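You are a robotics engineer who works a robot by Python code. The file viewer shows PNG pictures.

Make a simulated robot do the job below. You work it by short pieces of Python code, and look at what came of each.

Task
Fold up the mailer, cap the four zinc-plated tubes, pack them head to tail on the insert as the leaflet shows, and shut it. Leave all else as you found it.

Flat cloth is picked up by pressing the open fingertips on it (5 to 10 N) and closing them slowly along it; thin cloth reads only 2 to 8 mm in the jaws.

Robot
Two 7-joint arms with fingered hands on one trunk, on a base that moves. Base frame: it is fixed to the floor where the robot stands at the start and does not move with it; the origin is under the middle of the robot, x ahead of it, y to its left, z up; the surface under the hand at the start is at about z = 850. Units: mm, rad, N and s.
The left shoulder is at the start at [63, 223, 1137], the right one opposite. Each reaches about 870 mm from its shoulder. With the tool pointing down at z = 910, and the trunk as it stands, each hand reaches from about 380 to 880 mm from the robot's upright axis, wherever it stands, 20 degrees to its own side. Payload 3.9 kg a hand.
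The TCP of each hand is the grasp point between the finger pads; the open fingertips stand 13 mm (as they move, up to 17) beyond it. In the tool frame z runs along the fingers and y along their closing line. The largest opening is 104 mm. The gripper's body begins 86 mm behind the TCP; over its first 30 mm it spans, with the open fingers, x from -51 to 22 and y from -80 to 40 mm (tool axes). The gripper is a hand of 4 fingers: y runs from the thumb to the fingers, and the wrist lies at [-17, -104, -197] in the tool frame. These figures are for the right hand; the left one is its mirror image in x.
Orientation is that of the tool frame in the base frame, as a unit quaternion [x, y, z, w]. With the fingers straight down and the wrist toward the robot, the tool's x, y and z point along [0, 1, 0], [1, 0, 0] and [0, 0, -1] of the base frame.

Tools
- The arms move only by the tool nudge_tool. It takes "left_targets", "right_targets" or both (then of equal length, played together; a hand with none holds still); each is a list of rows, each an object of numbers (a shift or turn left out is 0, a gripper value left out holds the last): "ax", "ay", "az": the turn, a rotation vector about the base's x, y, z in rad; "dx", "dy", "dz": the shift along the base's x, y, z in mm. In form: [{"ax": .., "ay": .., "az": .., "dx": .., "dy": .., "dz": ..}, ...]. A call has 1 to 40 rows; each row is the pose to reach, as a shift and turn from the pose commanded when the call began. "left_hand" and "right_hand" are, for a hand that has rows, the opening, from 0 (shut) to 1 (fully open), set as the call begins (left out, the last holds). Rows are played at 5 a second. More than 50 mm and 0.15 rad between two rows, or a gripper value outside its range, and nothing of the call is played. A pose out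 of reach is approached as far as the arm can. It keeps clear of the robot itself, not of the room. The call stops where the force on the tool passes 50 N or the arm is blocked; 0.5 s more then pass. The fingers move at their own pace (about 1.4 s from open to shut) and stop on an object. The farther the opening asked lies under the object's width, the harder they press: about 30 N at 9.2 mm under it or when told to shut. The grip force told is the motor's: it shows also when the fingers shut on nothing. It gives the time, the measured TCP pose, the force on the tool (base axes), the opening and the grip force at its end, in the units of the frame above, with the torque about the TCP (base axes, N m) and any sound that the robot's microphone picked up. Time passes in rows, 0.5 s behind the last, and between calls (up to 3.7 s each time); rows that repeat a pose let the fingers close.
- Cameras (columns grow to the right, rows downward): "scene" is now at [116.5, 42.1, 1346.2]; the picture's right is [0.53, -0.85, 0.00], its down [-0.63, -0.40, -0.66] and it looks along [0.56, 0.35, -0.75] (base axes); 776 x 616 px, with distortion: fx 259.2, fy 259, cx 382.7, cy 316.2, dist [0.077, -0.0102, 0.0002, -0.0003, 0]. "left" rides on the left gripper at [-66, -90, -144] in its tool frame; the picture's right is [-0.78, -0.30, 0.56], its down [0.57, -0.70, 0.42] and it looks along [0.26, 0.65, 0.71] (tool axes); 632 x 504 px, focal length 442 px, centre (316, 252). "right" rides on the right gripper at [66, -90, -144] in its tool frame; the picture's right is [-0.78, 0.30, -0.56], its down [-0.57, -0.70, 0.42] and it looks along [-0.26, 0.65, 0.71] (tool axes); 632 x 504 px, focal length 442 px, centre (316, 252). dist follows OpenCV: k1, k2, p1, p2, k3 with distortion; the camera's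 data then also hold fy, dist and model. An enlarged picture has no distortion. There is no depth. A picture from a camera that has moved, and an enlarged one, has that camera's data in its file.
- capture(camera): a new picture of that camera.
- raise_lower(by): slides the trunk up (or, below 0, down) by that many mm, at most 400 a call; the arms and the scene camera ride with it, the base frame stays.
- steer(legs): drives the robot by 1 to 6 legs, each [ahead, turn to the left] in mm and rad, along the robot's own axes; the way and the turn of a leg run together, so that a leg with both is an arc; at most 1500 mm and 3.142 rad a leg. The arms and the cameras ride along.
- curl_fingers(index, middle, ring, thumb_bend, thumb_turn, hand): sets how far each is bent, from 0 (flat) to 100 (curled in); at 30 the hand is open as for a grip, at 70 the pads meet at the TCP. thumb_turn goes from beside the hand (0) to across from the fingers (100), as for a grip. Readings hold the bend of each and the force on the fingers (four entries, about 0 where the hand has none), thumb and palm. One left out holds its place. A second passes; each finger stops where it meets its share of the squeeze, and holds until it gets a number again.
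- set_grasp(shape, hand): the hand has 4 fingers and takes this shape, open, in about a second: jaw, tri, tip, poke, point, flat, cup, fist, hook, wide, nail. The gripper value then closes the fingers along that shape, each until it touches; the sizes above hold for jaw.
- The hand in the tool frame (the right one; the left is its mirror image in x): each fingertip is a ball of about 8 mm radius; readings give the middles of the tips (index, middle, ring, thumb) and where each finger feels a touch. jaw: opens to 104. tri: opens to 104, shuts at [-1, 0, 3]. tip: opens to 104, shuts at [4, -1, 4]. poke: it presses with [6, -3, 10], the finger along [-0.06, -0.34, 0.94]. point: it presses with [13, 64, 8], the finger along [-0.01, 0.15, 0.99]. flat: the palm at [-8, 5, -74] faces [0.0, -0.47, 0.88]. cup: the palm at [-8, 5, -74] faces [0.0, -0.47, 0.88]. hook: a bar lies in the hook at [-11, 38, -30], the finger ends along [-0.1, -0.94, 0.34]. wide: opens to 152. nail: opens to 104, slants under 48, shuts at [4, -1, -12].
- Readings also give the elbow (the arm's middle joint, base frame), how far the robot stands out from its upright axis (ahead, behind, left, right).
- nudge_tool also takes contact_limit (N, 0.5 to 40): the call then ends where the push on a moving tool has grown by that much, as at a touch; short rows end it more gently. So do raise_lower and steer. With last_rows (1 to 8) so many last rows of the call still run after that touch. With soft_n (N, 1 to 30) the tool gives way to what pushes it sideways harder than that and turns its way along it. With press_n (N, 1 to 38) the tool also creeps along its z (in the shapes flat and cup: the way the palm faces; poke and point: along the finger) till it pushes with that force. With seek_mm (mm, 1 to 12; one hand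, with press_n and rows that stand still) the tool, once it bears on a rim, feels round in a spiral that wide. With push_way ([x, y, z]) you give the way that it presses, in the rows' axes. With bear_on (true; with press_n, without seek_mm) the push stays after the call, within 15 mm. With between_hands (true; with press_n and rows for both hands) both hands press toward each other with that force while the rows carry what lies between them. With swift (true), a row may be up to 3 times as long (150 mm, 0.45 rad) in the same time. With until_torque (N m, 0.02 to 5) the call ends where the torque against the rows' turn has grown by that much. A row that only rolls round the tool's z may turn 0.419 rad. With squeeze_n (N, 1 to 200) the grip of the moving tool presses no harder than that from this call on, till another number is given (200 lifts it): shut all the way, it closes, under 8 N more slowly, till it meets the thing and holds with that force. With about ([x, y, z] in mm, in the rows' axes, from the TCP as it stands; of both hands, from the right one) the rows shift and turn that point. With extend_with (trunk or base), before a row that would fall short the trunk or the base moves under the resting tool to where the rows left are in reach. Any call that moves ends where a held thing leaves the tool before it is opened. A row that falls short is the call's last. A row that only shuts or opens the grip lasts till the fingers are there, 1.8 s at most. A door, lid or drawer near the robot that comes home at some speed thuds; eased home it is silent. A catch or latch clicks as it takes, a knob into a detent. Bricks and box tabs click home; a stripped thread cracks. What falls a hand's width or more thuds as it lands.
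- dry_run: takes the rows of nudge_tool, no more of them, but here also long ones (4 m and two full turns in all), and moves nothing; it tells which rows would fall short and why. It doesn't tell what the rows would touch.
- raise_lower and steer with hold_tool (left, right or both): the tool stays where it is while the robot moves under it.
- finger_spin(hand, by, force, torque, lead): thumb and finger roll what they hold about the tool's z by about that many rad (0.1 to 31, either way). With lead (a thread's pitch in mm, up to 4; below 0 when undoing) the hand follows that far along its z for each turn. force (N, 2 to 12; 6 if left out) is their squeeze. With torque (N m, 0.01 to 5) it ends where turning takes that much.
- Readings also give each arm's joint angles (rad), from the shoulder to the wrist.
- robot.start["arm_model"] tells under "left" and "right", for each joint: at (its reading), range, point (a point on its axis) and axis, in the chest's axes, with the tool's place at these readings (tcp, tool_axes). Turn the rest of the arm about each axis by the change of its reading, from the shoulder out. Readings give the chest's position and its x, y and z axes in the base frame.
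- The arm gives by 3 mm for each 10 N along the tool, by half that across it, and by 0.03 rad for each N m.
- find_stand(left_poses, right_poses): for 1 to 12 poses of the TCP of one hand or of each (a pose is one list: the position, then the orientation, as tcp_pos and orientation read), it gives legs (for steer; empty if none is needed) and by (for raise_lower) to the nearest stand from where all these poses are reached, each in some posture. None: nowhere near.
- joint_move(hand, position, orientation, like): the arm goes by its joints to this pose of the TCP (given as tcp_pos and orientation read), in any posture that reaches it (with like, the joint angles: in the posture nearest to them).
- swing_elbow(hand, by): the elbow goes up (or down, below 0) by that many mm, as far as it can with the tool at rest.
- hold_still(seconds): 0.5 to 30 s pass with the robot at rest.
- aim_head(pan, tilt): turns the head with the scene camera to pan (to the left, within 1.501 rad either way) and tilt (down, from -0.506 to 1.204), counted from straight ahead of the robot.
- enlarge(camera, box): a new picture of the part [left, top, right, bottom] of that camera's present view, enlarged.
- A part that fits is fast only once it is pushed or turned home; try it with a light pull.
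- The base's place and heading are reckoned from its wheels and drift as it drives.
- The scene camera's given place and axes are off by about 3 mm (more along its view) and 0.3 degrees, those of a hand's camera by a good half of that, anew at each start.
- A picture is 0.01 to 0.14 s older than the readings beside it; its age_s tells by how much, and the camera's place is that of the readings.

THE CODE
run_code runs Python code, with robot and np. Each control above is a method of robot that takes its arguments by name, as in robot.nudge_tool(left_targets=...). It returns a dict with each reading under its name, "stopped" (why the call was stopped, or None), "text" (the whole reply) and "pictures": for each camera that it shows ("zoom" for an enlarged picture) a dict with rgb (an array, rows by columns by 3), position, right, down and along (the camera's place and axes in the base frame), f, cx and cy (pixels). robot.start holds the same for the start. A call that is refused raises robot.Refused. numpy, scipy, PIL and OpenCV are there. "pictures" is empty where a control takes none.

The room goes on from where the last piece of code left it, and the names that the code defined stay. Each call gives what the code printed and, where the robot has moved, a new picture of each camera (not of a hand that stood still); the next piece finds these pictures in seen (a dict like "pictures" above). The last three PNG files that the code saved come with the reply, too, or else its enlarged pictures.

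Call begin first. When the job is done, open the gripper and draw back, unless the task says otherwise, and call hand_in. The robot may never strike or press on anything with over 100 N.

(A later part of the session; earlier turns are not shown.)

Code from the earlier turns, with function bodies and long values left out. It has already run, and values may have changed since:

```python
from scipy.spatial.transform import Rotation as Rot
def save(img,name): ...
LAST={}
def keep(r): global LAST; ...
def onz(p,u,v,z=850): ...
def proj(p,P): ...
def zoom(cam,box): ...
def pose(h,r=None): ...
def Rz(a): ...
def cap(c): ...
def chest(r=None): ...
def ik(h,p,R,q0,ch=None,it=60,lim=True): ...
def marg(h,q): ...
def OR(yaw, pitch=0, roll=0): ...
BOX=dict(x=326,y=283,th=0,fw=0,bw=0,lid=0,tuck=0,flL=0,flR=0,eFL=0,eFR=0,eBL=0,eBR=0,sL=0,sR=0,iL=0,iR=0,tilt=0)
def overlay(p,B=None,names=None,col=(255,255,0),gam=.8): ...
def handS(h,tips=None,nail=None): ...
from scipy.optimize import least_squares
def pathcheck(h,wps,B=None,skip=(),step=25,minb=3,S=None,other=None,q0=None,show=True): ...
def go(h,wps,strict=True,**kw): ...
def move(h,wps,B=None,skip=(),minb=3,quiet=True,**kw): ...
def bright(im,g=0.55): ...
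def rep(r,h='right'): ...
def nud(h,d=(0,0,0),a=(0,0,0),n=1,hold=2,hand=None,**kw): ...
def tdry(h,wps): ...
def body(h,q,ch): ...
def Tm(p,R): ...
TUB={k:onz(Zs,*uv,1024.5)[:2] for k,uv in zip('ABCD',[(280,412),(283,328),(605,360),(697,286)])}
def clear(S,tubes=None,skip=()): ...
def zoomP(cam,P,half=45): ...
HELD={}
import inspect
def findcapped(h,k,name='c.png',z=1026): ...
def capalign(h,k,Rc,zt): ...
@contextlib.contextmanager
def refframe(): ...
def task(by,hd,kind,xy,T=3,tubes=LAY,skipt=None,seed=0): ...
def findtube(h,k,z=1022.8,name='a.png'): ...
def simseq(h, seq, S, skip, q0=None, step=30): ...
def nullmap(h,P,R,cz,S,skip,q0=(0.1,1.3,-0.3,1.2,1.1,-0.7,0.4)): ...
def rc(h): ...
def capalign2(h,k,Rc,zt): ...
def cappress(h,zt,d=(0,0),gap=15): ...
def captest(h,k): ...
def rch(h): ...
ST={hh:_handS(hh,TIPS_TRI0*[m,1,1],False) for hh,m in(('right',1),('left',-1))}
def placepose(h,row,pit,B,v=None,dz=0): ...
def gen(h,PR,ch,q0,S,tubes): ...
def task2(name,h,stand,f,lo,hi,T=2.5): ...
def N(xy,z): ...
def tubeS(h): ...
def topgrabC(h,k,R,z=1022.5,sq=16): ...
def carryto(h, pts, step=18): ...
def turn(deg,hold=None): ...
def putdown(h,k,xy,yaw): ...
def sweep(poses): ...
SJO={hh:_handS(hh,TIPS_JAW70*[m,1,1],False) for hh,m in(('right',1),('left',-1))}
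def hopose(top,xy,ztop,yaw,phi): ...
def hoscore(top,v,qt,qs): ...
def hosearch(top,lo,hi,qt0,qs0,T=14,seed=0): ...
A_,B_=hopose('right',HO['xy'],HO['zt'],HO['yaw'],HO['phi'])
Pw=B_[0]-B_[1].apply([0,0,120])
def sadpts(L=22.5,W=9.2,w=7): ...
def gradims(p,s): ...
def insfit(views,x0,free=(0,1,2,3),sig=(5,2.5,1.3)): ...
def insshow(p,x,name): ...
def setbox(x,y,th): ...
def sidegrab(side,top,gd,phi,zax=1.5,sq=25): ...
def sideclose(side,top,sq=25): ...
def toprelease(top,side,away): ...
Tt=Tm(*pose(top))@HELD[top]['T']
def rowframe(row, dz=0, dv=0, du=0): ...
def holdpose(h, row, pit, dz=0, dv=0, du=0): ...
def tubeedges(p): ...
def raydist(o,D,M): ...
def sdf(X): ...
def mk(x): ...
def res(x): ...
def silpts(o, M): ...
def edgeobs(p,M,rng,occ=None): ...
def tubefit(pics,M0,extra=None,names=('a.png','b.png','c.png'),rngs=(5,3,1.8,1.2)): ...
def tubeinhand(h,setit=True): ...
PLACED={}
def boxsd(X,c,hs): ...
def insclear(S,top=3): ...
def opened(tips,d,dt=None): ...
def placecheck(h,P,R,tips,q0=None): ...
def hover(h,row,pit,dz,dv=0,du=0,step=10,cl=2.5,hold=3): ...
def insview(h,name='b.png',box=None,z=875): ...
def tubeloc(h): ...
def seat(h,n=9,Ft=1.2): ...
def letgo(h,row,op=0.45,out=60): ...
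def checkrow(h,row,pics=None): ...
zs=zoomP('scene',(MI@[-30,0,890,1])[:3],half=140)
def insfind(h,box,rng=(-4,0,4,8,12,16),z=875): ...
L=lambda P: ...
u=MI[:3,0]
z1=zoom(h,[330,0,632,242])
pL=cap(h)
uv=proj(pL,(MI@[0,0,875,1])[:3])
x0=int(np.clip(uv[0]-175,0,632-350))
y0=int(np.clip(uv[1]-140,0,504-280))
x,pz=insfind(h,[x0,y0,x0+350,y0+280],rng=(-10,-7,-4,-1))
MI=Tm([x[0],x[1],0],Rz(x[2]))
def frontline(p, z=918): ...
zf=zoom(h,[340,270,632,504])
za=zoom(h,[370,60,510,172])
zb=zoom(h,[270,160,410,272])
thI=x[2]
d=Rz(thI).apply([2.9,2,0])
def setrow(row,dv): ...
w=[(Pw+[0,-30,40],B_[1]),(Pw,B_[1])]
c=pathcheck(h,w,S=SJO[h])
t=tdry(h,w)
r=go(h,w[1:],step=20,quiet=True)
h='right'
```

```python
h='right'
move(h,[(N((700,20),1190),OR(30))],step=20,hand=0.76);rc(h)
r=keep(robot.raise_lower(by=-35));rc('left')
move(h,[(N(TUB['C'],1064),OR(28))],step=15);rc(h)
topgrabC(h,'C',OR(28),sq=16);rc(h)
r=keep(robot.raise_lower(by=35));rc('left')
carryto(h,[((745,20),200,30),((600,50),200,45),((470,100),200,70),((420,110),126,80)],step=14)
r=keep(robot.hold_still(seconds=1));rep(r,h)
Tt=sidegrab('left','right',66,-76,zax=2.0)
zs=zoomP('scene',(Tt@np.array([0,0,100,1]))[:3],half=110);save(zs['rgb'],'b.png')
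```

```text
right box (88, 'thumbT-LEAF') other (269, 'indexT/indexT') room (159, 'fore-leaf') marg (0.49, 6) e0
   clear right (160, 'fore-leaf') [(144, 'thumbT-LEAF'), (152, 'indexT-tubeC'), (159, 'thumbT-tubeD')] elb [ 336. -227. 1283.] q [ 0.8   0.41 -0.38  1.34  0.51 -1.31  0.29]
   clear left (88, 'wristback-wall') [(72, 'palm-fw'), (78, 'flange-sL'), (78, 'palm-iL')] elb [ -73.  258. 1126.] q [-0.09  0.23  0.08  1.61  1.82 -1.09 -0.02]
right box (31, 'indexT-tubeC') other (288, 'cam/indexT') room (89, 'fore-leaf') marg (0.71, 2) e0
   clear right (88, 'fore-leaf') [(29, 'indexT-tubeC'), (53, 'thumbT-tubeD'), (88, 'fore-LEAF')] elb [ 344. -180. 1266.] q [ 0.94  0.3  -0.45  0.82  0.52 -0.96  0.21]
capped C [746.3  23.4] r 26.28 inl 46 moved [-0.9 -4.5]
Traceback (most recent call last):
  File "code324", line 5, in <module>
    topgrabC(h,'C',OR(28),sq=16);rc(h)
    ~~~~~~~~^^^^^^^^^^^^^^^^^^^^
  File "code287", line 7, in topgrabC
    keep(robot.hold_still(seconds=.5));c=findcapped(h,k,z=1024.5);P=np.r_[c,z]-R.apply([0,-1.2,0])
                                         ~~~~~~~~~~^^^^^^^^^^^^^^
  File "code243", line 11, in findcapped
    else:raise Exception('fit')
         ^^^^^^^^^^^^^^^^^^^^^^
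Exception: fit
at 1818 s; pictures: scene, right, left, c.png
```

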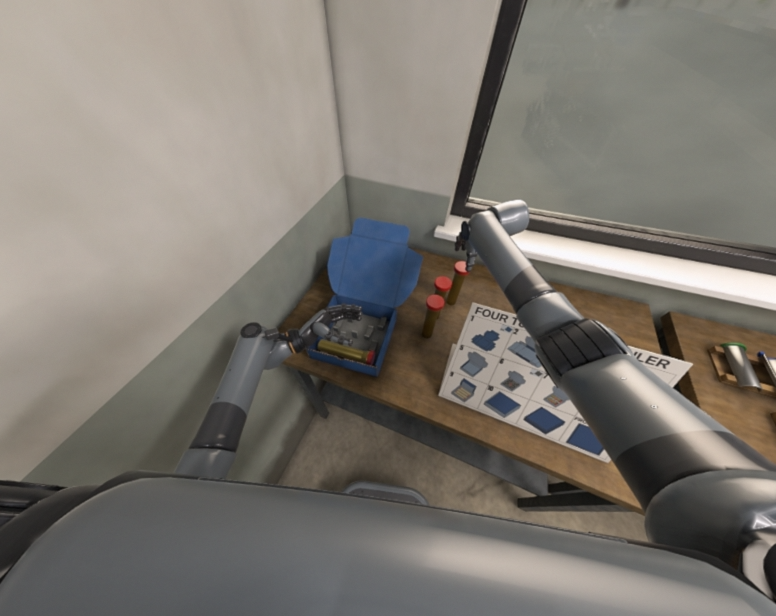

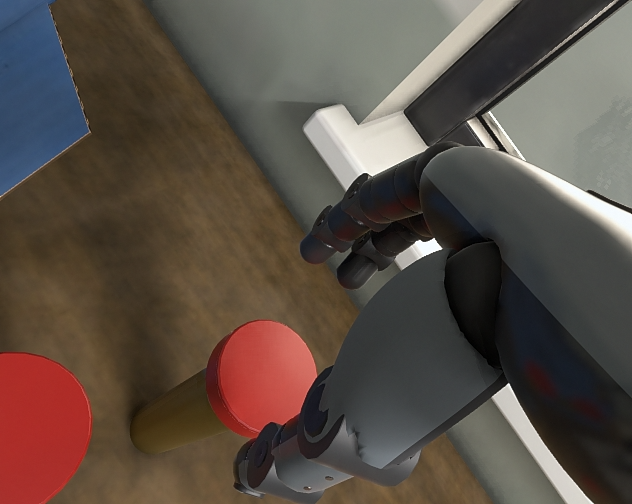

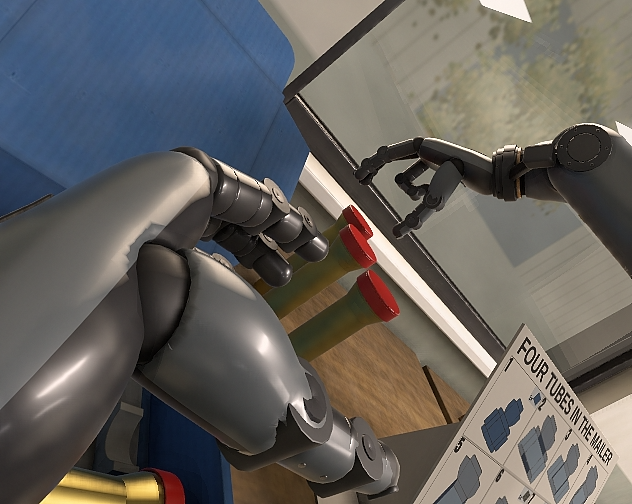

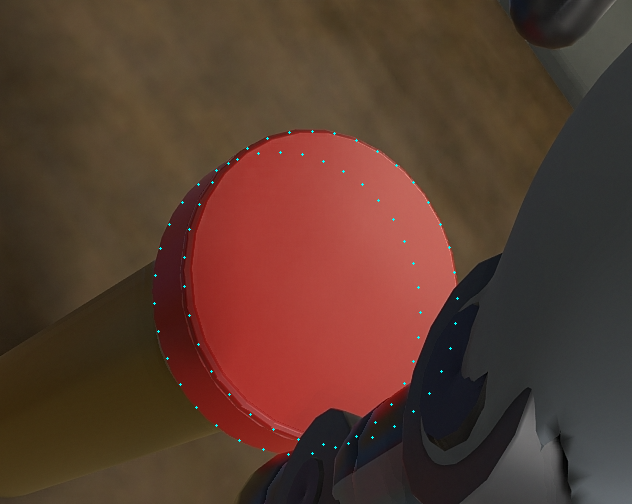

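```python
exec(inspect.getsource(findcapped).replace('n>50','n>38'))
h='right'
topgrabC(h,'C',OR(28),sq=16);rc(h)
r=keep(robot.raise_lower(by=35));rc('left')
carryto(h,[((745,20),200,30),((600,50),200,45),((470,100),200,70),((420,110),126,80)],step=14)
r=keep(robot.hold_still(seconds=1));rep(r,h)
Tt=sidegrab('left','right',66,-76,zax=2.0)
zs=zoomP('scene',(Tt@np.array([0,0,100,1]))[:3],half=110);save(zs['rgb'],'b.png')
```

```text
capped C [746.2  23.4] r 26.28 inl 47 moved [-1.  -4.5]
right box (51, 'thumbT-tubeD') other (285, 'cam/indexT') room (81, 'fore-leaf') marg (0.7, 2) e0
right box (44, 'thumbD-tubeD') other (273, 'cam/indexT') room (54, 'palm-tubeC') marg (0.64, 4) e0
None [748.2, 22.1, 1022.7] F [0.6, 0.6, -0.4] op 79.4 0.1 [0.0, 0.0, 0.0, 0.0, 0.1, 0.0] []
None [748.3, 22.2, 1022.5] F [0.4, 0.3, 0.1] op 41.8 15.6 [8.5, 7.6, 0.0, 0.0, 15.4, 0.0] []
[[8.3, 23.1, 3.2], [-8.8, 22.1, 4.5], None, [-0.3, -27.3, 2.8]]
None [747.8, 23.3, 1037.5] F [0.0, -1.0, -2.7] op 41.8 16.1 [8.4, 7.1, 0.1, 0.0, 15.1, 0.1] []
weight [-0.24, 0.08, -3.03]
   clear right (72, 'fore-leaf') [(51, 'thumbD-tubeD'), (72, 'fore-LEAF'), (108, 'indexD-flR')] elb [ 341. -177. 1267.] q [ 0.93  0.29 -0.46  0.75  0.54 -0.89  0.17]
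   clear left (88, 'wristback-wall') [(88, 'wristback-WALL'), (106, 'palm-fw'), (110, 'flange-sL')] elb [ -73.  258. 1158.] q [-0.09  0.23  0.08  1.63  1.82 -1.08 -0.01]
right box (23, 'held-tubeB') other (96, 'middleD/indexT') room (118, 'fore-leaf') marg (0.43, 6) e0
   clear right (183, 'fore-leaf') [(183, 'fore-LEAF'), (194, 'thumbT-tubeD'), (195, 'middleP-BACK')] elb [ 362. -202. 1326.] q [ 0.99  0.41 -0.36  1.09  0.58 -1.27  0.2 ]
   clear right (177, 'fore-leaf') [(121, 'thumbT-LEAF'), (183, 'indexT-tubeB'), (183, 'middleT-tubeD')] elb [ 311. -248. 1250.] q [ 0.67  0.43 -0.38  1.74  0.59 -1.48  0.22]
   clear right (198, 'elbow-leaf') [(150, 'thumbT-LEAF'), (198, 'middleT-tubeB'), (235, 'middleT-tubeD')] elb [ 289. -251. 1228.] q [ 0.58  0.4  -0.48  2.03  0.76 -1.57  0.05]
   clear right (161, 'palm-leaf') [(146, 'thumbT-LEAF'), (166, 'middleT-tubeB'), (214, 'indexT-sR')] elb [ 252. -274. 1203.] q [ 0.43  0.41 -0.61  2.06  0.74 -1.43 -0.09]
None [417.7, 112.4, 1148.0] F [0.5, 0.2, -2.5] op 41.7 16.1 [9.5, 7.5, 0.1, 0.0, 16.0, 0.0] []
left box (99, 'ringT-tubeB') other (36, 'indexT/middleT') room (106, 'wristback-wall') marg (0.49, 2) e0
None [414.1, 114.1, 1082.3] F [-0.2, 0.1, -0.5] op 73.9 0.0 [0.0, 0.0, 0.0, 0.0, 0.0, 0.0] []
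None [417.7, 112.4, 1148.0] F [-0.1, -0.5, -3.2] op 41.7 15.8 [9.4, 7.5, 0.0, 0.1, 16.1, 0.0] []
at 1842 s; pictures: scene, right, left, c.png, b.png
```

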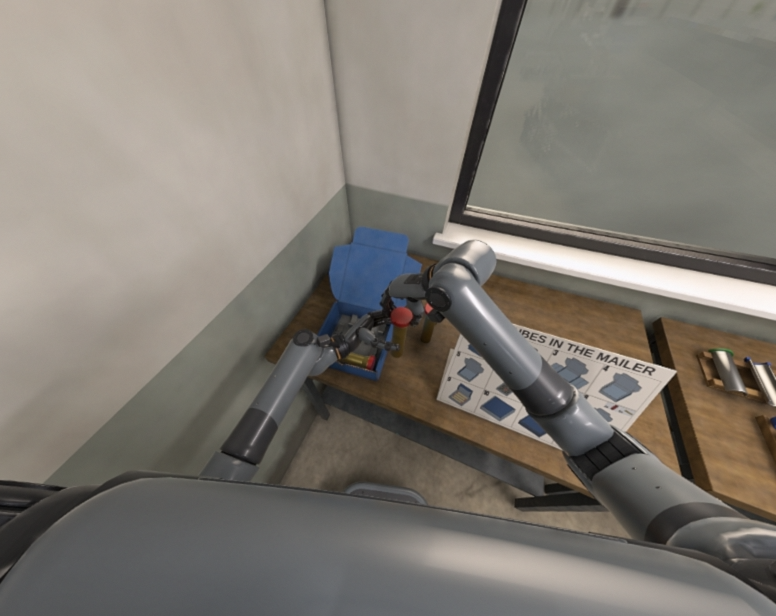

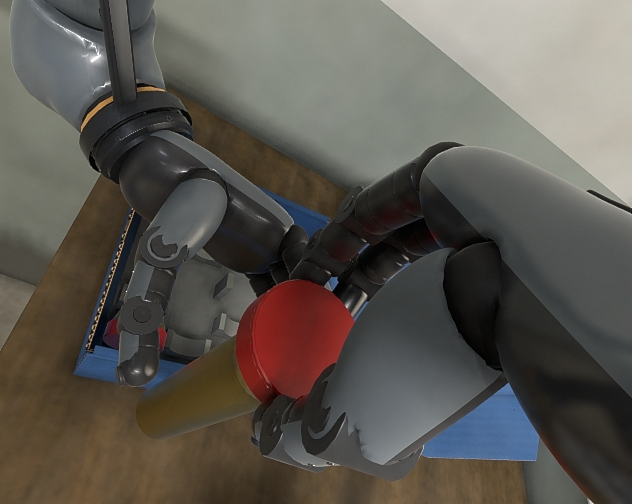

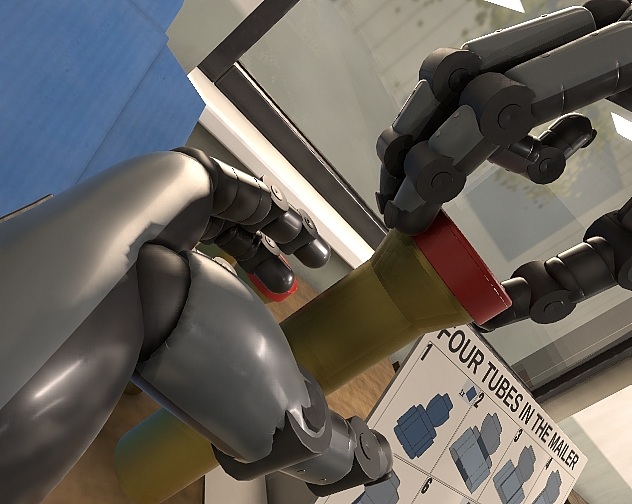

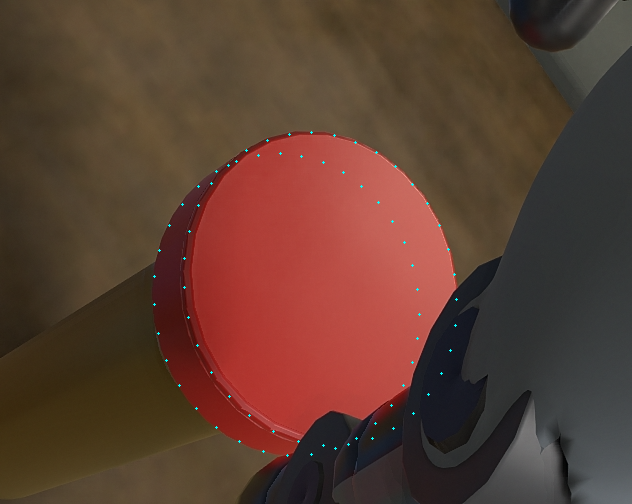

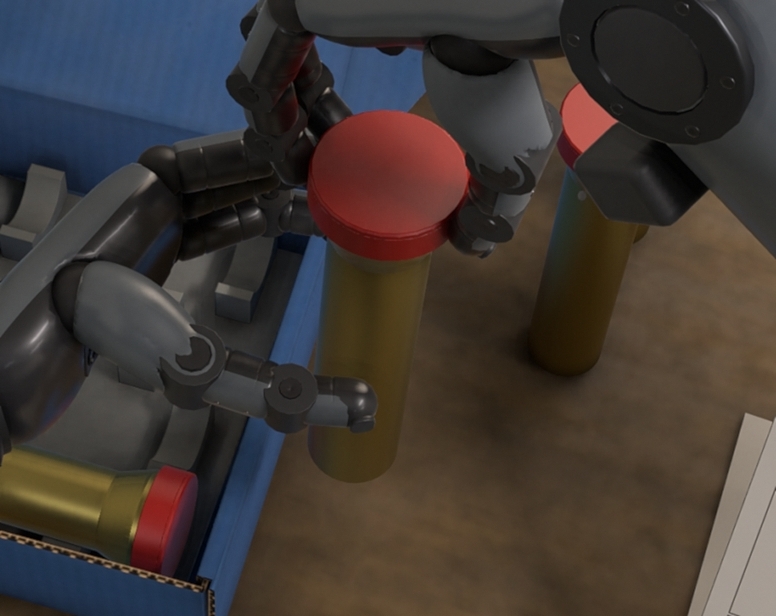

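```python
z=pose('left')[1].apply([0,0,1]);r=nud('left',tuple(1.5*z),hold=2)
sideclose('left','right',22)
t=LAST['left_touch'];assert all(t) and max(x[2] for x in t)<5.5,t
```

```text
None [416.1, 113.9, 1083.7] F [-0.3, 0.2, -0.7] op 73.9 0.1 [0.0, 0.0, 0.1, 0.0, 0.1, 0.0] []
None [416.1, 114.1, 1083.9] F [0.1, 0.3, 0.8] op 25.8 21.6 [11.9, 6.9, 3.1, 0.1, 21.6, 0.1] []
[[-8.9, 15.4, 3.8], [10.6, 16.0, 4.0], [31.2, 14.0, 0.1], [-0.5, -19.4, 2.6]] [[-8.5, 20.7, 3.7], [11.5, 20.4, 3.5], [31.2, 19.3, -0.5], [-0.8, -26.7, 3.4]]
None [417.6, 112.2, 1147.8] F [-0.2, -0.5, -4.0] op 42.1 15.9 [9.2, 7.5, 0.0, 0.0, 16.4, 0.0] []
[0.2, 0.21, 0.02] [-0.14, -0.26, -3.21]
at 1846 s; pictures: scene, left
```

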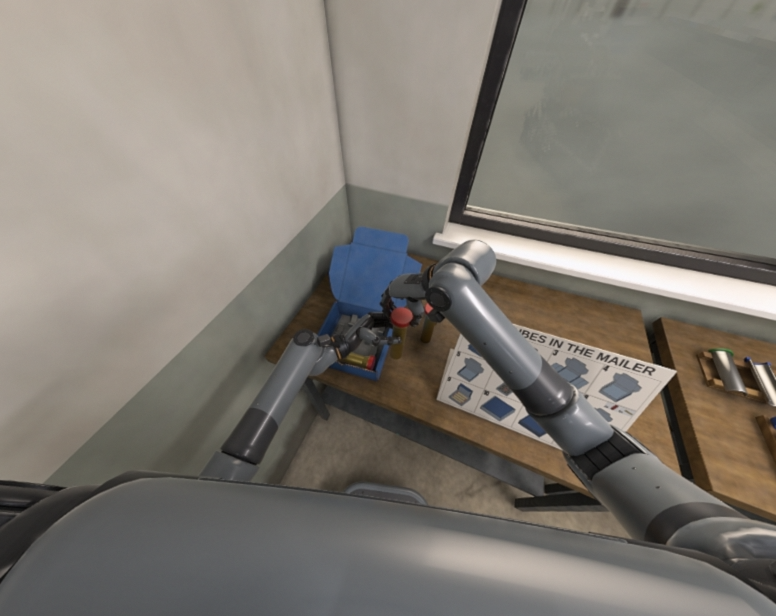

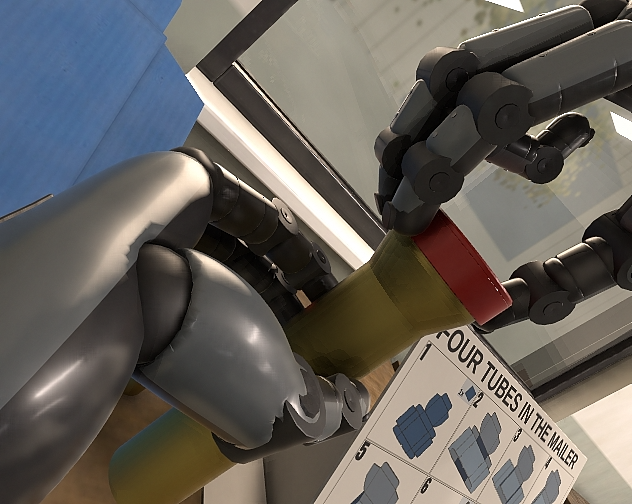

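```python
import inspect
Tleft=np.linalg.inv(Tm(*pose('left')))@Tm(*pose('right'))@HELD['right']['T']
print(Tleft.round(2))
r=nud('right',hand=0.78,hold=7)
HELD['left']=dict(k='C',T=Tleft);HELD.pop('right')
print(r['left_touch'],r['left_fingertips'],r.get('right_touch'))
r=nud('right',(0,0,45),n=9,hold=2,contact_limit=4)
print(r['left_touch'],r['left_force'] if 'left_force' in r else None)
```

```text
[[ 1.0000e-02 -0.0000e+00 -1.0000e+00  1.0906e+02]
 [ 7.9000e-01 -6.1000e-01  1.0000e-02 -2.6700e+00]
 [-6.1000e-01 -7.9000e-01 -0.0000e+00  2.8400e+00]
 [ 0.0000e+00  0.0000e+00  0.0000e+00  1.0000e+00]]
None [417.6, 112.4, 1147.9] F [0.6, 0.0, -0.3] op 81.8 0.1 [0.0, 0.0, 0.1, 0.0, 0.0, 0.0] []
[[-9.4, 16.4, 4.3], [10.6, 14.4, 4.1], [31.0, 12.8, -0.1], [0.2, -21.4, 2.9]] [[-8.5, 20.7, 3.7], [11.5, 20.4, 3.5], [30.1, 18.9, 1.2], [-1.7, -26.2, 2.9]] None
None [418.8, 113.0, 1191.5] F [-0.4, 0.0, -0.6] op 81.8 0.0 [0.1, 0.0, 0.1, 0.0, 0.1, 0.0] []
[[-8.7, 16.0, 4.4], [11.6, 14.1, 4.2], [30.8, 13.4, -0.2], [0.0, -20.8, 3.6]] None
at 1852 s; pictures: scene, right
```

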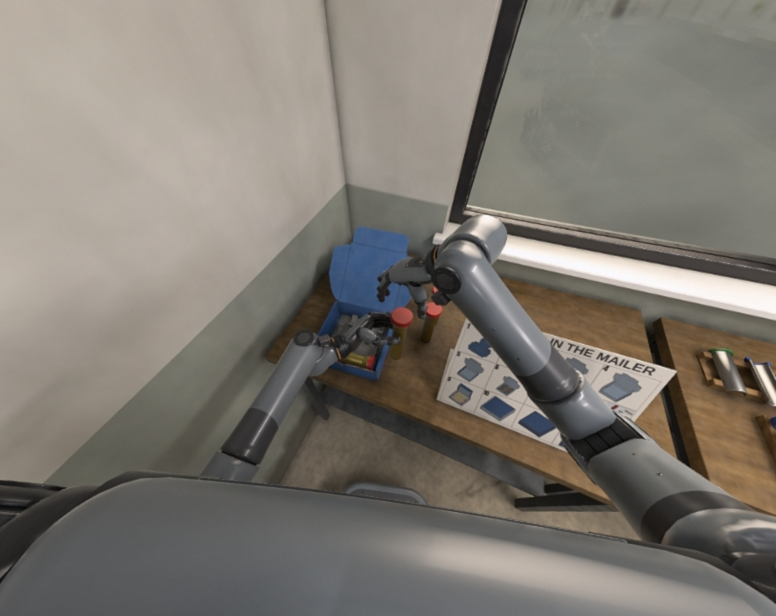

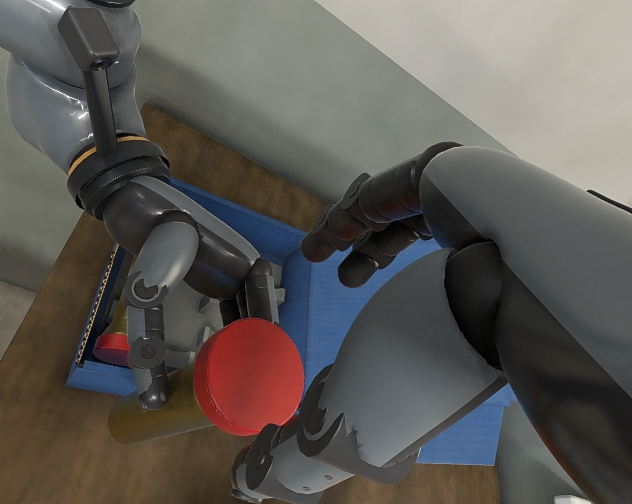

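```python
r=move('right',[(N((560,0),1215),OR(45))]);rep(r,'right');rc('right')
tips=np.array(LAST['left_fingertips']);print(tips)
for pit in(-10,0,10,20):
  for dv in (0,-4,4):
    P,R=holdpose('left',3,pit,dz=0,dv=dv)
    print(pit,dv,P.round(1),placecheck('left',P,R,tips)[:2],'| open',placecheck('left',P,R,opened(tips,9,4))[:2])
```

```text
right box (89, 'thumbT-LEAF') other (80, 'indexT/indexP') room (156, 'palm-leaf') marg (0.41, 4) e0
None [554.2, 1.0, 1215.5] F [0.2, 0.8, 0.0] op 81.8 0.1 [0.1, 0.0, 0.0, 0.0, 0.0, 0.1] []
   clear right (162, 'palm-leaf') [(91, 'thumbT-LEAF'), (177, 'indexT-tubeB'), (182, 'middleT-tubeD')] elb [ 279. -292. 1231.] q [ 0.49  0.5  -0.32  1.98  0.62 -1.55  0.22]
[[ -9.6  20.    3.9]
 [ 11.5  20.4   3.5]
 [ 30.1  18.9   1.2]
 [ -1.7 -26.2   2.9]]
-10 0 [481.2 260.9 887.6] ([(20, 'indexT-base'), (21, 'middleP-bw')], [(-3.2, 'indexT-sad3R'), (5.9, 'thumbT-post')]) | open ([(15, 'middleP-bw'), (16, 'middleP-lid')], [(0.1, 'indexT-sad3R'), (5.8, 'thumbT-post')])
-10 -4 [481.7 257.  887.6] ([(20, 'indexT-base'), (21, 'middleP-bw')], [(-3.2, 'indexT-sad3R'), (9.9, 'thumbT-post')]) | open ([(16, 'middleP-bw'), (16, 'middleP-lid')], [(0.1, 'indexT-sad3R'), (9.8, 'thumbT-post')])
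-10 4 [480.7 264.9 887.6] ([(20, 'indexT-base'), (21, 'middleP-bw')], [(-1.8, 'indexT-sad3R'), (1.9, 'thumbT-post')]) | open ([(15, 'middleP-bw'), (16, 'middleP-lid')], [(1.0, 'indexT-sad3R'), (1.8, 'thumbT-post')])
0 0 [480.8 260.9 887.9] ([(24, 'indexT-base'), (27, 'middleP-bw')], [(0.5, 'indexT-sad3R'), (5.9, 'thumbT-post')]) | open ([(21, 'middleP-bw'), (21, 'middleP-lid')], [(3.8, 'indexT-sad3R'), (5.8, 'thumbT-post')])
0 -4 [481.3 256.9 887.9] ([(24, 'indexT-base'), (27, 'middleP-bw')], [(0.5, 'indexT-sad3R'), (9.9, 'thumbT-post')]) | open ([(21, 'middleP-bw'), (21, 'middleP-lid')], [(3.8, 'indexT-sad3R'), (9.8, 'thumbT-post')])
0 4 [480.3 264.9 887.9] ([(24, 'indexT-base'), (27, 'middleP-bw')], [(1.4, 'indexT-sad3R'), (1.9, 'thumbT-post')]) | open ([(21, 'middleP-bw'), (21, 'middleP-lid')], [(1.8, 'thumbT-post'), (4.4, 'indexT-sad3R')])
10 0 [480.3 260.8 888.2] ([(21, 'thumbT-base'), (35, 'middleP-bw')], [(1.9, 'thumbT-sad3R'), (5.9, 'thumbT-post')]) | open ([(20, 'thumbT-base'), (30, 'middleP-bw')], [(2.9, 'thumbT-sad3R'), (5.8, 'thumbT-post')])
10 -4 [480.8 256.9 888.2] ([(21, 'thumbT-base'), (35, 'middleP-bw')], [(-1.1, 'thumbT-sad3R'), (9.9, 'thumbT-post')]) | open ([(20, 'thumbT-base'), (30, 'middleP-bw')], [(0.3, 'thumbT-sad3R'), (9.8, 'thumbT-post')])
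10 4 [479.9 264.8 888.2] ([(21, 'thumbT-base'), (34, 'middleP-bw')], [(1.9, 'thumbT-post'), (4.9, 'indexT-sad3R')]) | open ([(20, 'thumbT-base'), (30, 'middleP-bw')], [(1.8, 'thumbT-post'), (6.2, 'thumbT-sad3R')])
20 0 [479.9 260.8 888.4] ([(17, 'thumbT-base'), (43, 'middle2-bw')], [(0.3, 'thumbT-sad3R'), (5.9, 'thumbT-post')]) | open ([(15, 'thumbT-base'), (36, 'middleD-bw')], [(1.2, 'thumbT-sad3R'), (5.8, 'thumbT-post')])
20 -4 [480.3 256.8 888.4] ([(17, 'thumbT-base'), (43, 'middle2-bw')], [(-3.6, 'thumbT-sad3R'), (9.9, 'thumbT-post')]) | open ([(15, 'thumbT-base'), (36, 'middleD-bw')], [(-2.1, 'thumbT-sad3R'), (9.8, 'thumbT-post')])
20 4 [479.4 264.8 888.4] ([(17, 'thumbT-base'), (43, 'middle2-bw')], [(1.9, 'thumbT-post'), (4.3, 'thumbT-sad3R')]) | open ([(15, 'thumbT-base'), (36, 'middleD-bw')], [(1.8, 'thumbT-post'), (4.9, 'thumbT-sad3R')])
at 1854 s; pictures: scene, right
```

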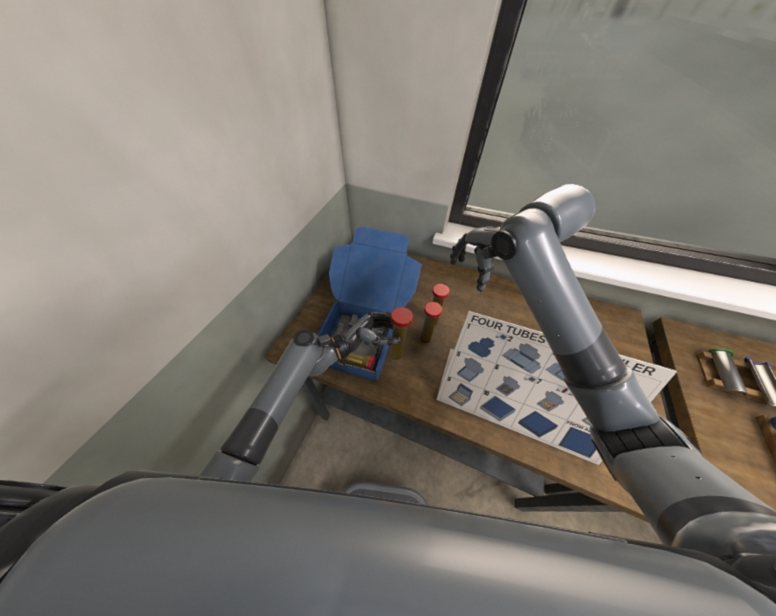

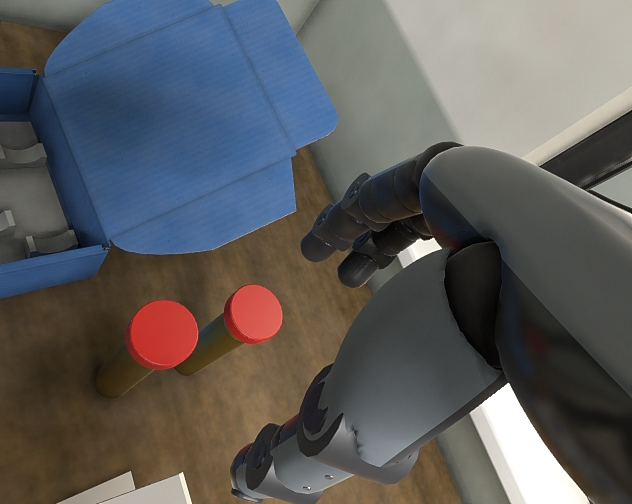

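```python
h='left'
p0,R0=pose(h);P1,R1=holdpose(h,3,5,dz=150,dv=1)
Rm=Rot.from_rotvec((R1*R0.inv()).as_rotvec()*.5)*R0;Pm=(p0+P1)/2+[0,0,15]
print(p0,P1,np.degrees((R1*R0.inv()).magnitude()))
print(LAST['left_joint angles'],chest()[0])
```

```text
[ 416.2  113.9 1083.2] [ 480.44584471  261.86366432 1038.07246282] 89.94132475946653
[-0.101, 0.211, -0.223, 1.726, 1.738, -0.773, 0.016] [ -51.2  -42.4 1440.6]
at 1854 s; pictures: none, as the robot has not moved
```

```python
c=pathcheck(h,[(Pm,Rm),(P1,R1)],S=tubeS(h));print(c['q'].round(2))
P2,R2=holdpose(h,3,5,dz=0,dv=1);q,e,_=ik(h,P2,R2,c['q']);print(q.round(2),e,marg(h,q),clear(body(h,q,chest())))
if c['ok']:
    r=move(h,[(Pm,Rm)],step=20,astep=.1);rc(h)
    r=move(h,[(P1,R1)],step=20,astep=.1);rep(r,h);rc(h);print(r['left_touch'])
    T=tubeinhand(h,setit=False)
```

```text
left box (54, 'held-iR') other (157, 'held/indexT') room (156, 'elbow-wall') marg (0.6, 4) e0
[ 0.28  0.48 -0.62  1.74  0.16 -1.04  0.61]
[ 0.27  0.32 -0.69  1.24 -0.02 -0.62  0.68] 0.06161582909184965 (0.72, 2) (95, 'palm-table')
left box (116, 'ringD-tubeB') other (186, 'indexD/indexT') room (165, 'elbow-wall') marg (0.6, 4) e0
   clear left (168, 'elbow-wall') [(132, 'ringT-iR'), (132, 'ringT-tR'), (134, 'ringT-sR')] elb [ -43.  317. 1178.] q [ 0.07  0.46 -0.39  1.91  0.83 -0.8   0.53]
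left box (120, 'middleT-lid') other (208, 'indexP/indexT') room (158, 'elbow-wall') marg (0.61, 4) e0
None [479.9, 260.4, 1037.8] F [0.3, 0.3, 0.0] op 24.4 22.3 [11.9, 6.4, 3.1, 0.0, 21.5, 0.0] []
   clear left (159, 'elbow-wall') [(120, 'middleT-lid'), (124, 'indexT-bw'), (131, 'indexT-iR')] elb [  16.  327. 1192.] q [ 0.28  0.46 -0.61  1.74  0.15 -1.04  0.59]
[[-9.2, 16.3, 4.3], [10.7, 14.5, 4.6], [30.8, 13.3, 0.8], [0.5, -20.8, 3.1]]
fit change [-2.1 -1.3  2.3  2.3  4.4] n [58] inl 73
tube in hand: tail [106.6  -8.2   6. ] head [-68.1   1.8   3.9]
at 1858 s; pictures: scene, left, a.png
```

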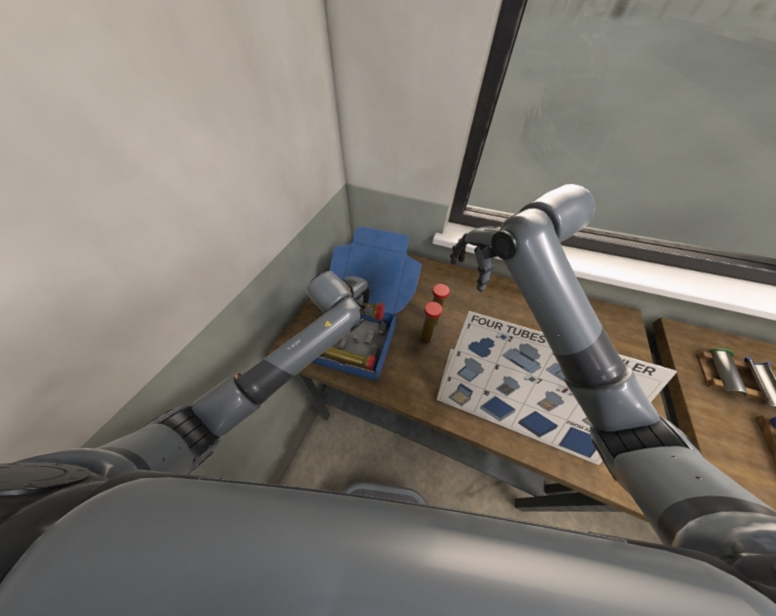

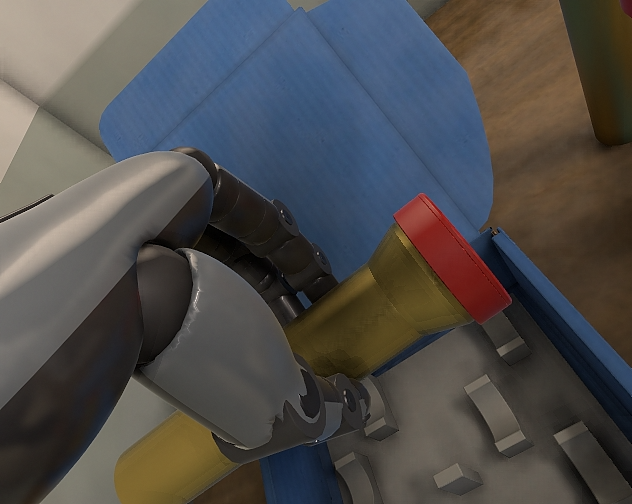

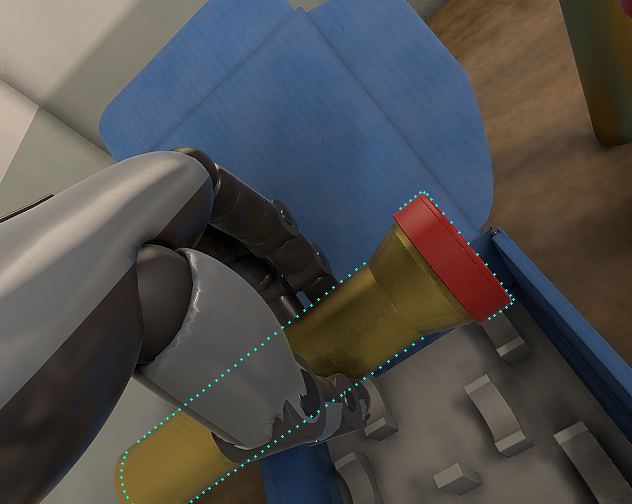

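```python
T=tubeinhand(h)
tips=np.array(LAST['left_fingertips'])
for pit in(0,5,10):
  for dv in (-2,0,2):
    P,R=holdpose('left',3,pit,dz=0,dv=dv)
    print(pit,dv,P.round(1),placecheck('left',P,R,tips)[1],'| open',placecheck('left',P,R,opened(tips,10,3))[:2])
r=hover(h,3,5,70,dv=0,step=15)
x=insview(h)
```

```text
fit change [-2.1 -1.3  2.3  2.2  4.4] n [60] inl 76
tube in hand: tail [106.6  -8.2   6. ] head [-68.1   1.8   3.7]
0 -2 [481.1 261.1 890.1] [(2.6, 'indexT-sad3R'), (2.9, 'thumbT-post')] | open ([(21, 'middleP-bw'), (21, 'middleP-lid')], [(2.8, 'thumbT-post'), (5.9, 'indexT-sad3R')])
0 0 [480.9 263.1 890.1] [(0.9, 'thumbT-post'), (2.7, 'indexT-sad3R')] | open ([(21, 'middleP-bw'), (21, 'middleP-lid')], [(0.8, 'thumbT-post'), (5.9, 'indexT-sad3R')])
0 2 [480.6 265.1 890.1] [(-1.1, 'thumbT-post'), (3.1, 'indexT-sad3R')] | open ([(20, 'middleP-bw'), (20, 'middleP-lid')], [(-1.2, 'thumbT-post'), (6.2, 'indexT-sad3R')])
5 -2 [480.7 261.  890.3] [(2.9, 'thumbT-post'), (4.5, 'indexT-sad3R')] | open ([(25, 'middleP-bw'), (25, 'middleP-lid')], [(2.8, 'thumbT-post'), (7.4, 'thumbT-sad3R')])
5 0 [480.5 263.  890.3] [(0.9, 'thumbT-post'), (4.5, 'indexT-sad3R')] | open ([(25, 'middleP-bw'), (25, 'middleP-lid')], [(0.8, 'thumbT-post'), (8.0, 'indexT-sad3R')])
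5 2 [480.2 265.  890.3] [(-1.1, 'thumbT-post'), (4.9, 'indexT-sad3R')] | open ([(25, 'middleP-bw'), (25, 'middleP-lid')], [(-1.2, 'thumbT-post'), (8.2, 'indexT-sad3R')])
10 -2 [480.3 261.  890.4] [(2.9, 'thumbT-post'), (5.6, 'thumbT-sad3R')] | open ([(23, 'thumbT-base'), (30, 'middle2-bw')], [(2.8, 'thumbT-post'), (6.1, 'thumbT-sad3R')])
10 0 [480.  263.  890.4] [(0.9, 'thumbT-post'), (6.4, 'indexT-sad3R')] | open ([(23, 'thumbT-base'), (30, 'middle2-bw')], [(0.8, 'thumbT-post'), (7.7, 'thumbT-sad3R')])
10 2 [479.8 265.  890.4] [(-1.1, 'thumbT-post'), (6.7, 'indexT-sad3R')] | open ([(23, 'thumbT-base'), (30, 'middle2-bw')], [(-1.2, 'thumbT-post'), (9.5, 'thumbT-sad3R')])
None [479.6, 263.5, 962.3] F [0.0, 0.4, -0.3] op 23.9 21.9 [12.1, 6.3, 2.4, 0.1, 21.0, 0.0] []
   clear left (169, 'palm-table') [(62, 'middleD-bw'), (62, 'middleD-lid'), (79, 'indexT-iR')] elb [  13.  315. 1182.] q [ 0.26  0.42 -0.66  1.52  0.11 -0.82  0.56]
insert [454.8 279.    6.9] [([446.8, 277.8], 62), ([449.5, 278.3], 73), ([449.6, 278.2], 73), ([454.8, 279.0], 100)]
at 1862 s; pictures: scene, left, a.png, b.png
```

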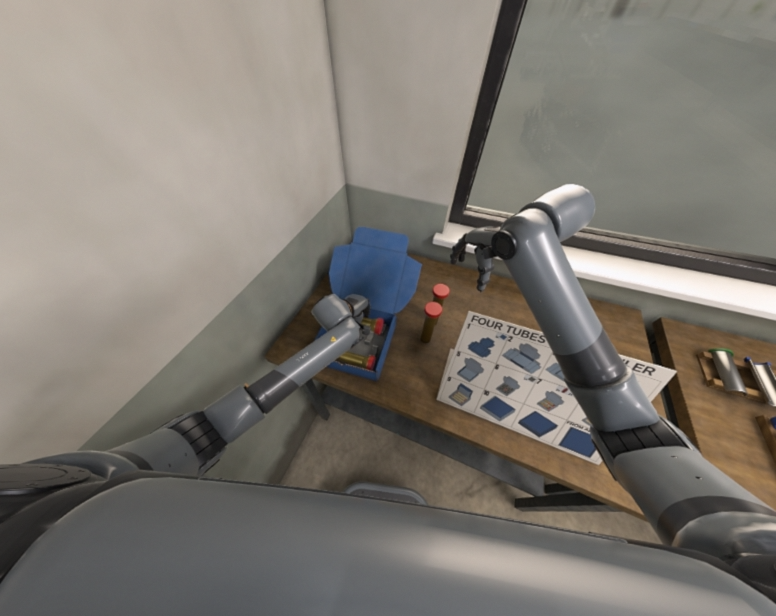

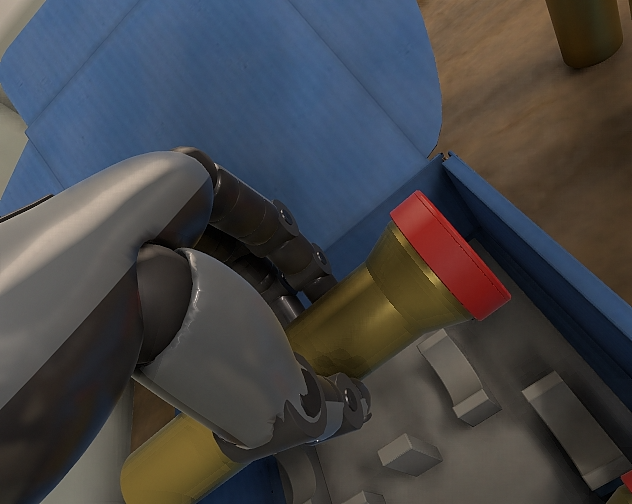

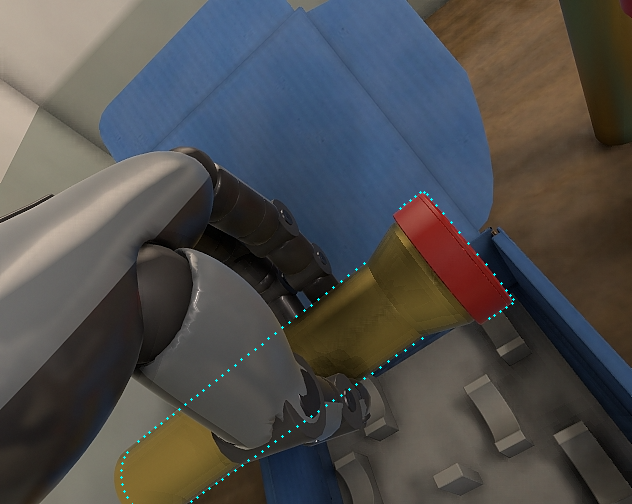

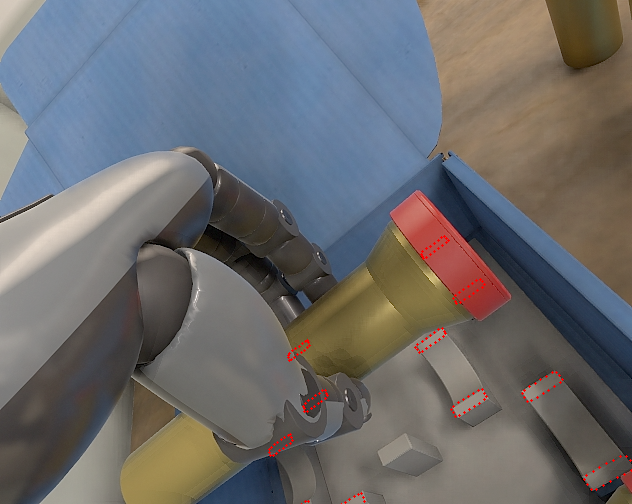

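```python
T=tubeinhand(h);print(LAST['left_touch'])
x,p=insfind(h,(330,280,632,504),rng=(0,3,6))
```

```text
fit change [-0.1  1.3 -0.2  1.5  2.1] n [64] inl 73
tube in hand: tail [106.6 -11.5   5.2] head [-67.8   3.    2.7]
[[-9.2, 16.1, 3.5], [11.2, 14.6, 3.4], [31.8, 12.6, 2.2], [0.2, -21.6, 2.8]]
insert [([455.0, 278.9, 6.7], 61), ([453.5, 275.6, 8.3], 46), ([453.0, 282.3, 8.0], 46), ([458.6, 278.2, 8.4], 41), ([449.6, 277.8, 6.8], 38)]
at 1862 s; pictures: a.png, b.png
```

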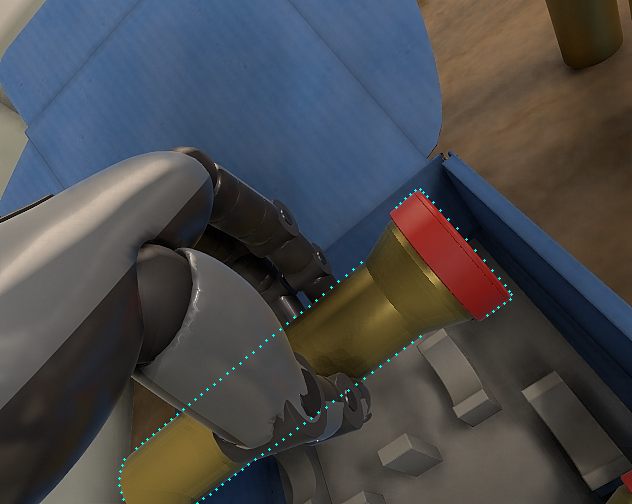

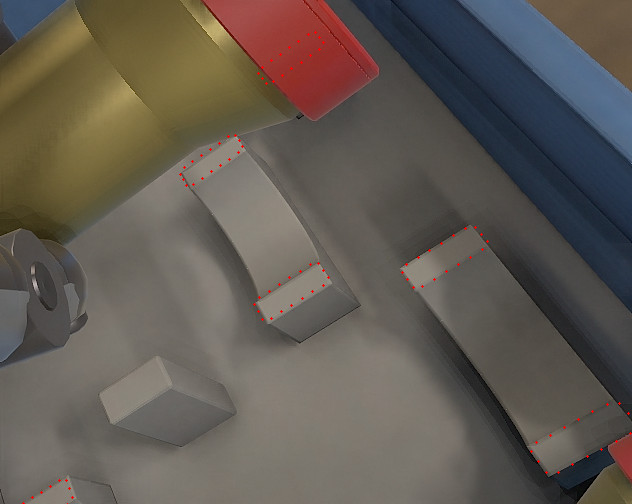

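```python
print(BOX)
def shiftall(dx,dy,th=None):
    global MI
    t0=np.degrees(np.arctan2(MI[1,0],MI[0,0]));th=t0 if th is None else th
    M=Tm([MI[0,3]+dx,MI[1,3]+dy,0],Rz(th));D=M@np.linalg.inv(MI);MI=M
    for k in PLACED:PLACED[k]=D@PLACED[k]
    B=D@Tm([BOX['x'],BOX['y'],0],Rz(BOX['th']));setbox(B[0,3],B[1,3],np.degrees(np.arctan2(B[1,0],B[0,0])))
shiftall(3.3,-.1,6.8);print(BOX)
tips=np.array(LAST['left_fingertips'])
for dv in (-4,-3,-2):
    P,R=holdpose('left',3,7,dz=0,dv=dv)
    print(dv,P.round(1),placecheck('left',P,R,tips)[1],'| open',placecheck('left',P,R,opened(tips,10,3))[:2])
r=hover(h,3,7,28,dv=-2.5,step=8)
T=tubeinhand(h);x=insview(h);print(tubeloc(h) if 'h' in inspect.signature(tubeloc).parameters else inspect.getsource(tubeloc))
```

```text
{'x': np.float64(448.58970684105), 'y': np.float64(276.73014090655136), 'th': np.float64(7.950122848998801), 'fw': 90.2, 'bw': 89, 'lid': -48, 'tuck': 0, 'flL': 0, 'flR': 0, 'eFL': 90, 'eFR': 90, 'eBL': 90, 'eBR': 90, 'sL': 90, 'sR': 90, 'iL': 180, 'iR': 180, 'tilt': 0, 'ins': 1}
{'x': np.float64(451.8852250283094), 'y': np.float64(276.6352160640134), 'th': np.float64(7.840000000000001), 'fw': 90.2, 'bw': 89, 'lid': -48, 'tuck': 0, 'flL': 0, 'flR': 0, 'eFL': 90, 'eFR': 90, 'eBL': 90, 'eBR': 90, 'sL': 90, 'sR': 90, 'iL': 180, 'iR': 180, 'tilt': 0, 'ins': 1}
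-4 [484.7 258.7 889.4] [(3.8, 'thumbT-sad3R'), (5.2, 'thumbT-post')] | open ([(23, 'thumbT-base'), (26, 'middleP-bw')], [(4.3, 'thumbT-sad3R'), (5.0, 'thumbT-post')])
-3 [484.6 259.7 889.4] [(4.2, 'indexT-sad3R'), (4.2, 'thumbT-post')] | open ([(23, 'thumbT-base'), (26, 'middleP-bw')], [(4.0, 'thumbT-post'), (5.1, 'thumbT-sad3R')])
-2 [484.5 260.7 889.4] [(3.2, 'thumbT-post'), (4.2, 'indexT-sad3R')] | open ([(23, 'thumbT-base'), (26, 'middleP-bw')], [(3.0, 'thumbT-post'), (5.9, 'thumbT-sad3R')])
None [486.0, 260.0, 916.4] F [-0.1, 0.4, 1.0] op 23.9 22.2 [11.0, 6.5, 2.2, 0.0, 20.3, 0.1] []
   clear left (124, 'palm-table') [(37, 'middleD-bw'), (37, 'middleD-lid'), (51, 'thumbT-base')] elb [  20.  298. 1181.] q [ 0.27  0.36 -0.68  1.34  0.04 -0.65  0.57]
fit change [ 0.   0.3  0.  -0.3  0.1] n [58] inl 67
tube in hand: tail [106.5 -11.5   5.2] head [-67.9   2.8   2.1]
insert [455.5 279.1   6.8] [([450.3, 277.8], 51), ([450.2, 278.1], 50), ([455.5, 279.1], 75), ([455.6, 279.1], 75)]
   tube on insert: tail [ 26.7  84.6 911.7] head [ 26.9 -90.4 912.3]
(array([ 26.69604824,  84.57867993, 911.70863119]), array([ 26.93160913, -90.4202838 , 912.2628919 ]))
at 1865 s; pictures: scene, left, a.png, b.png
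```

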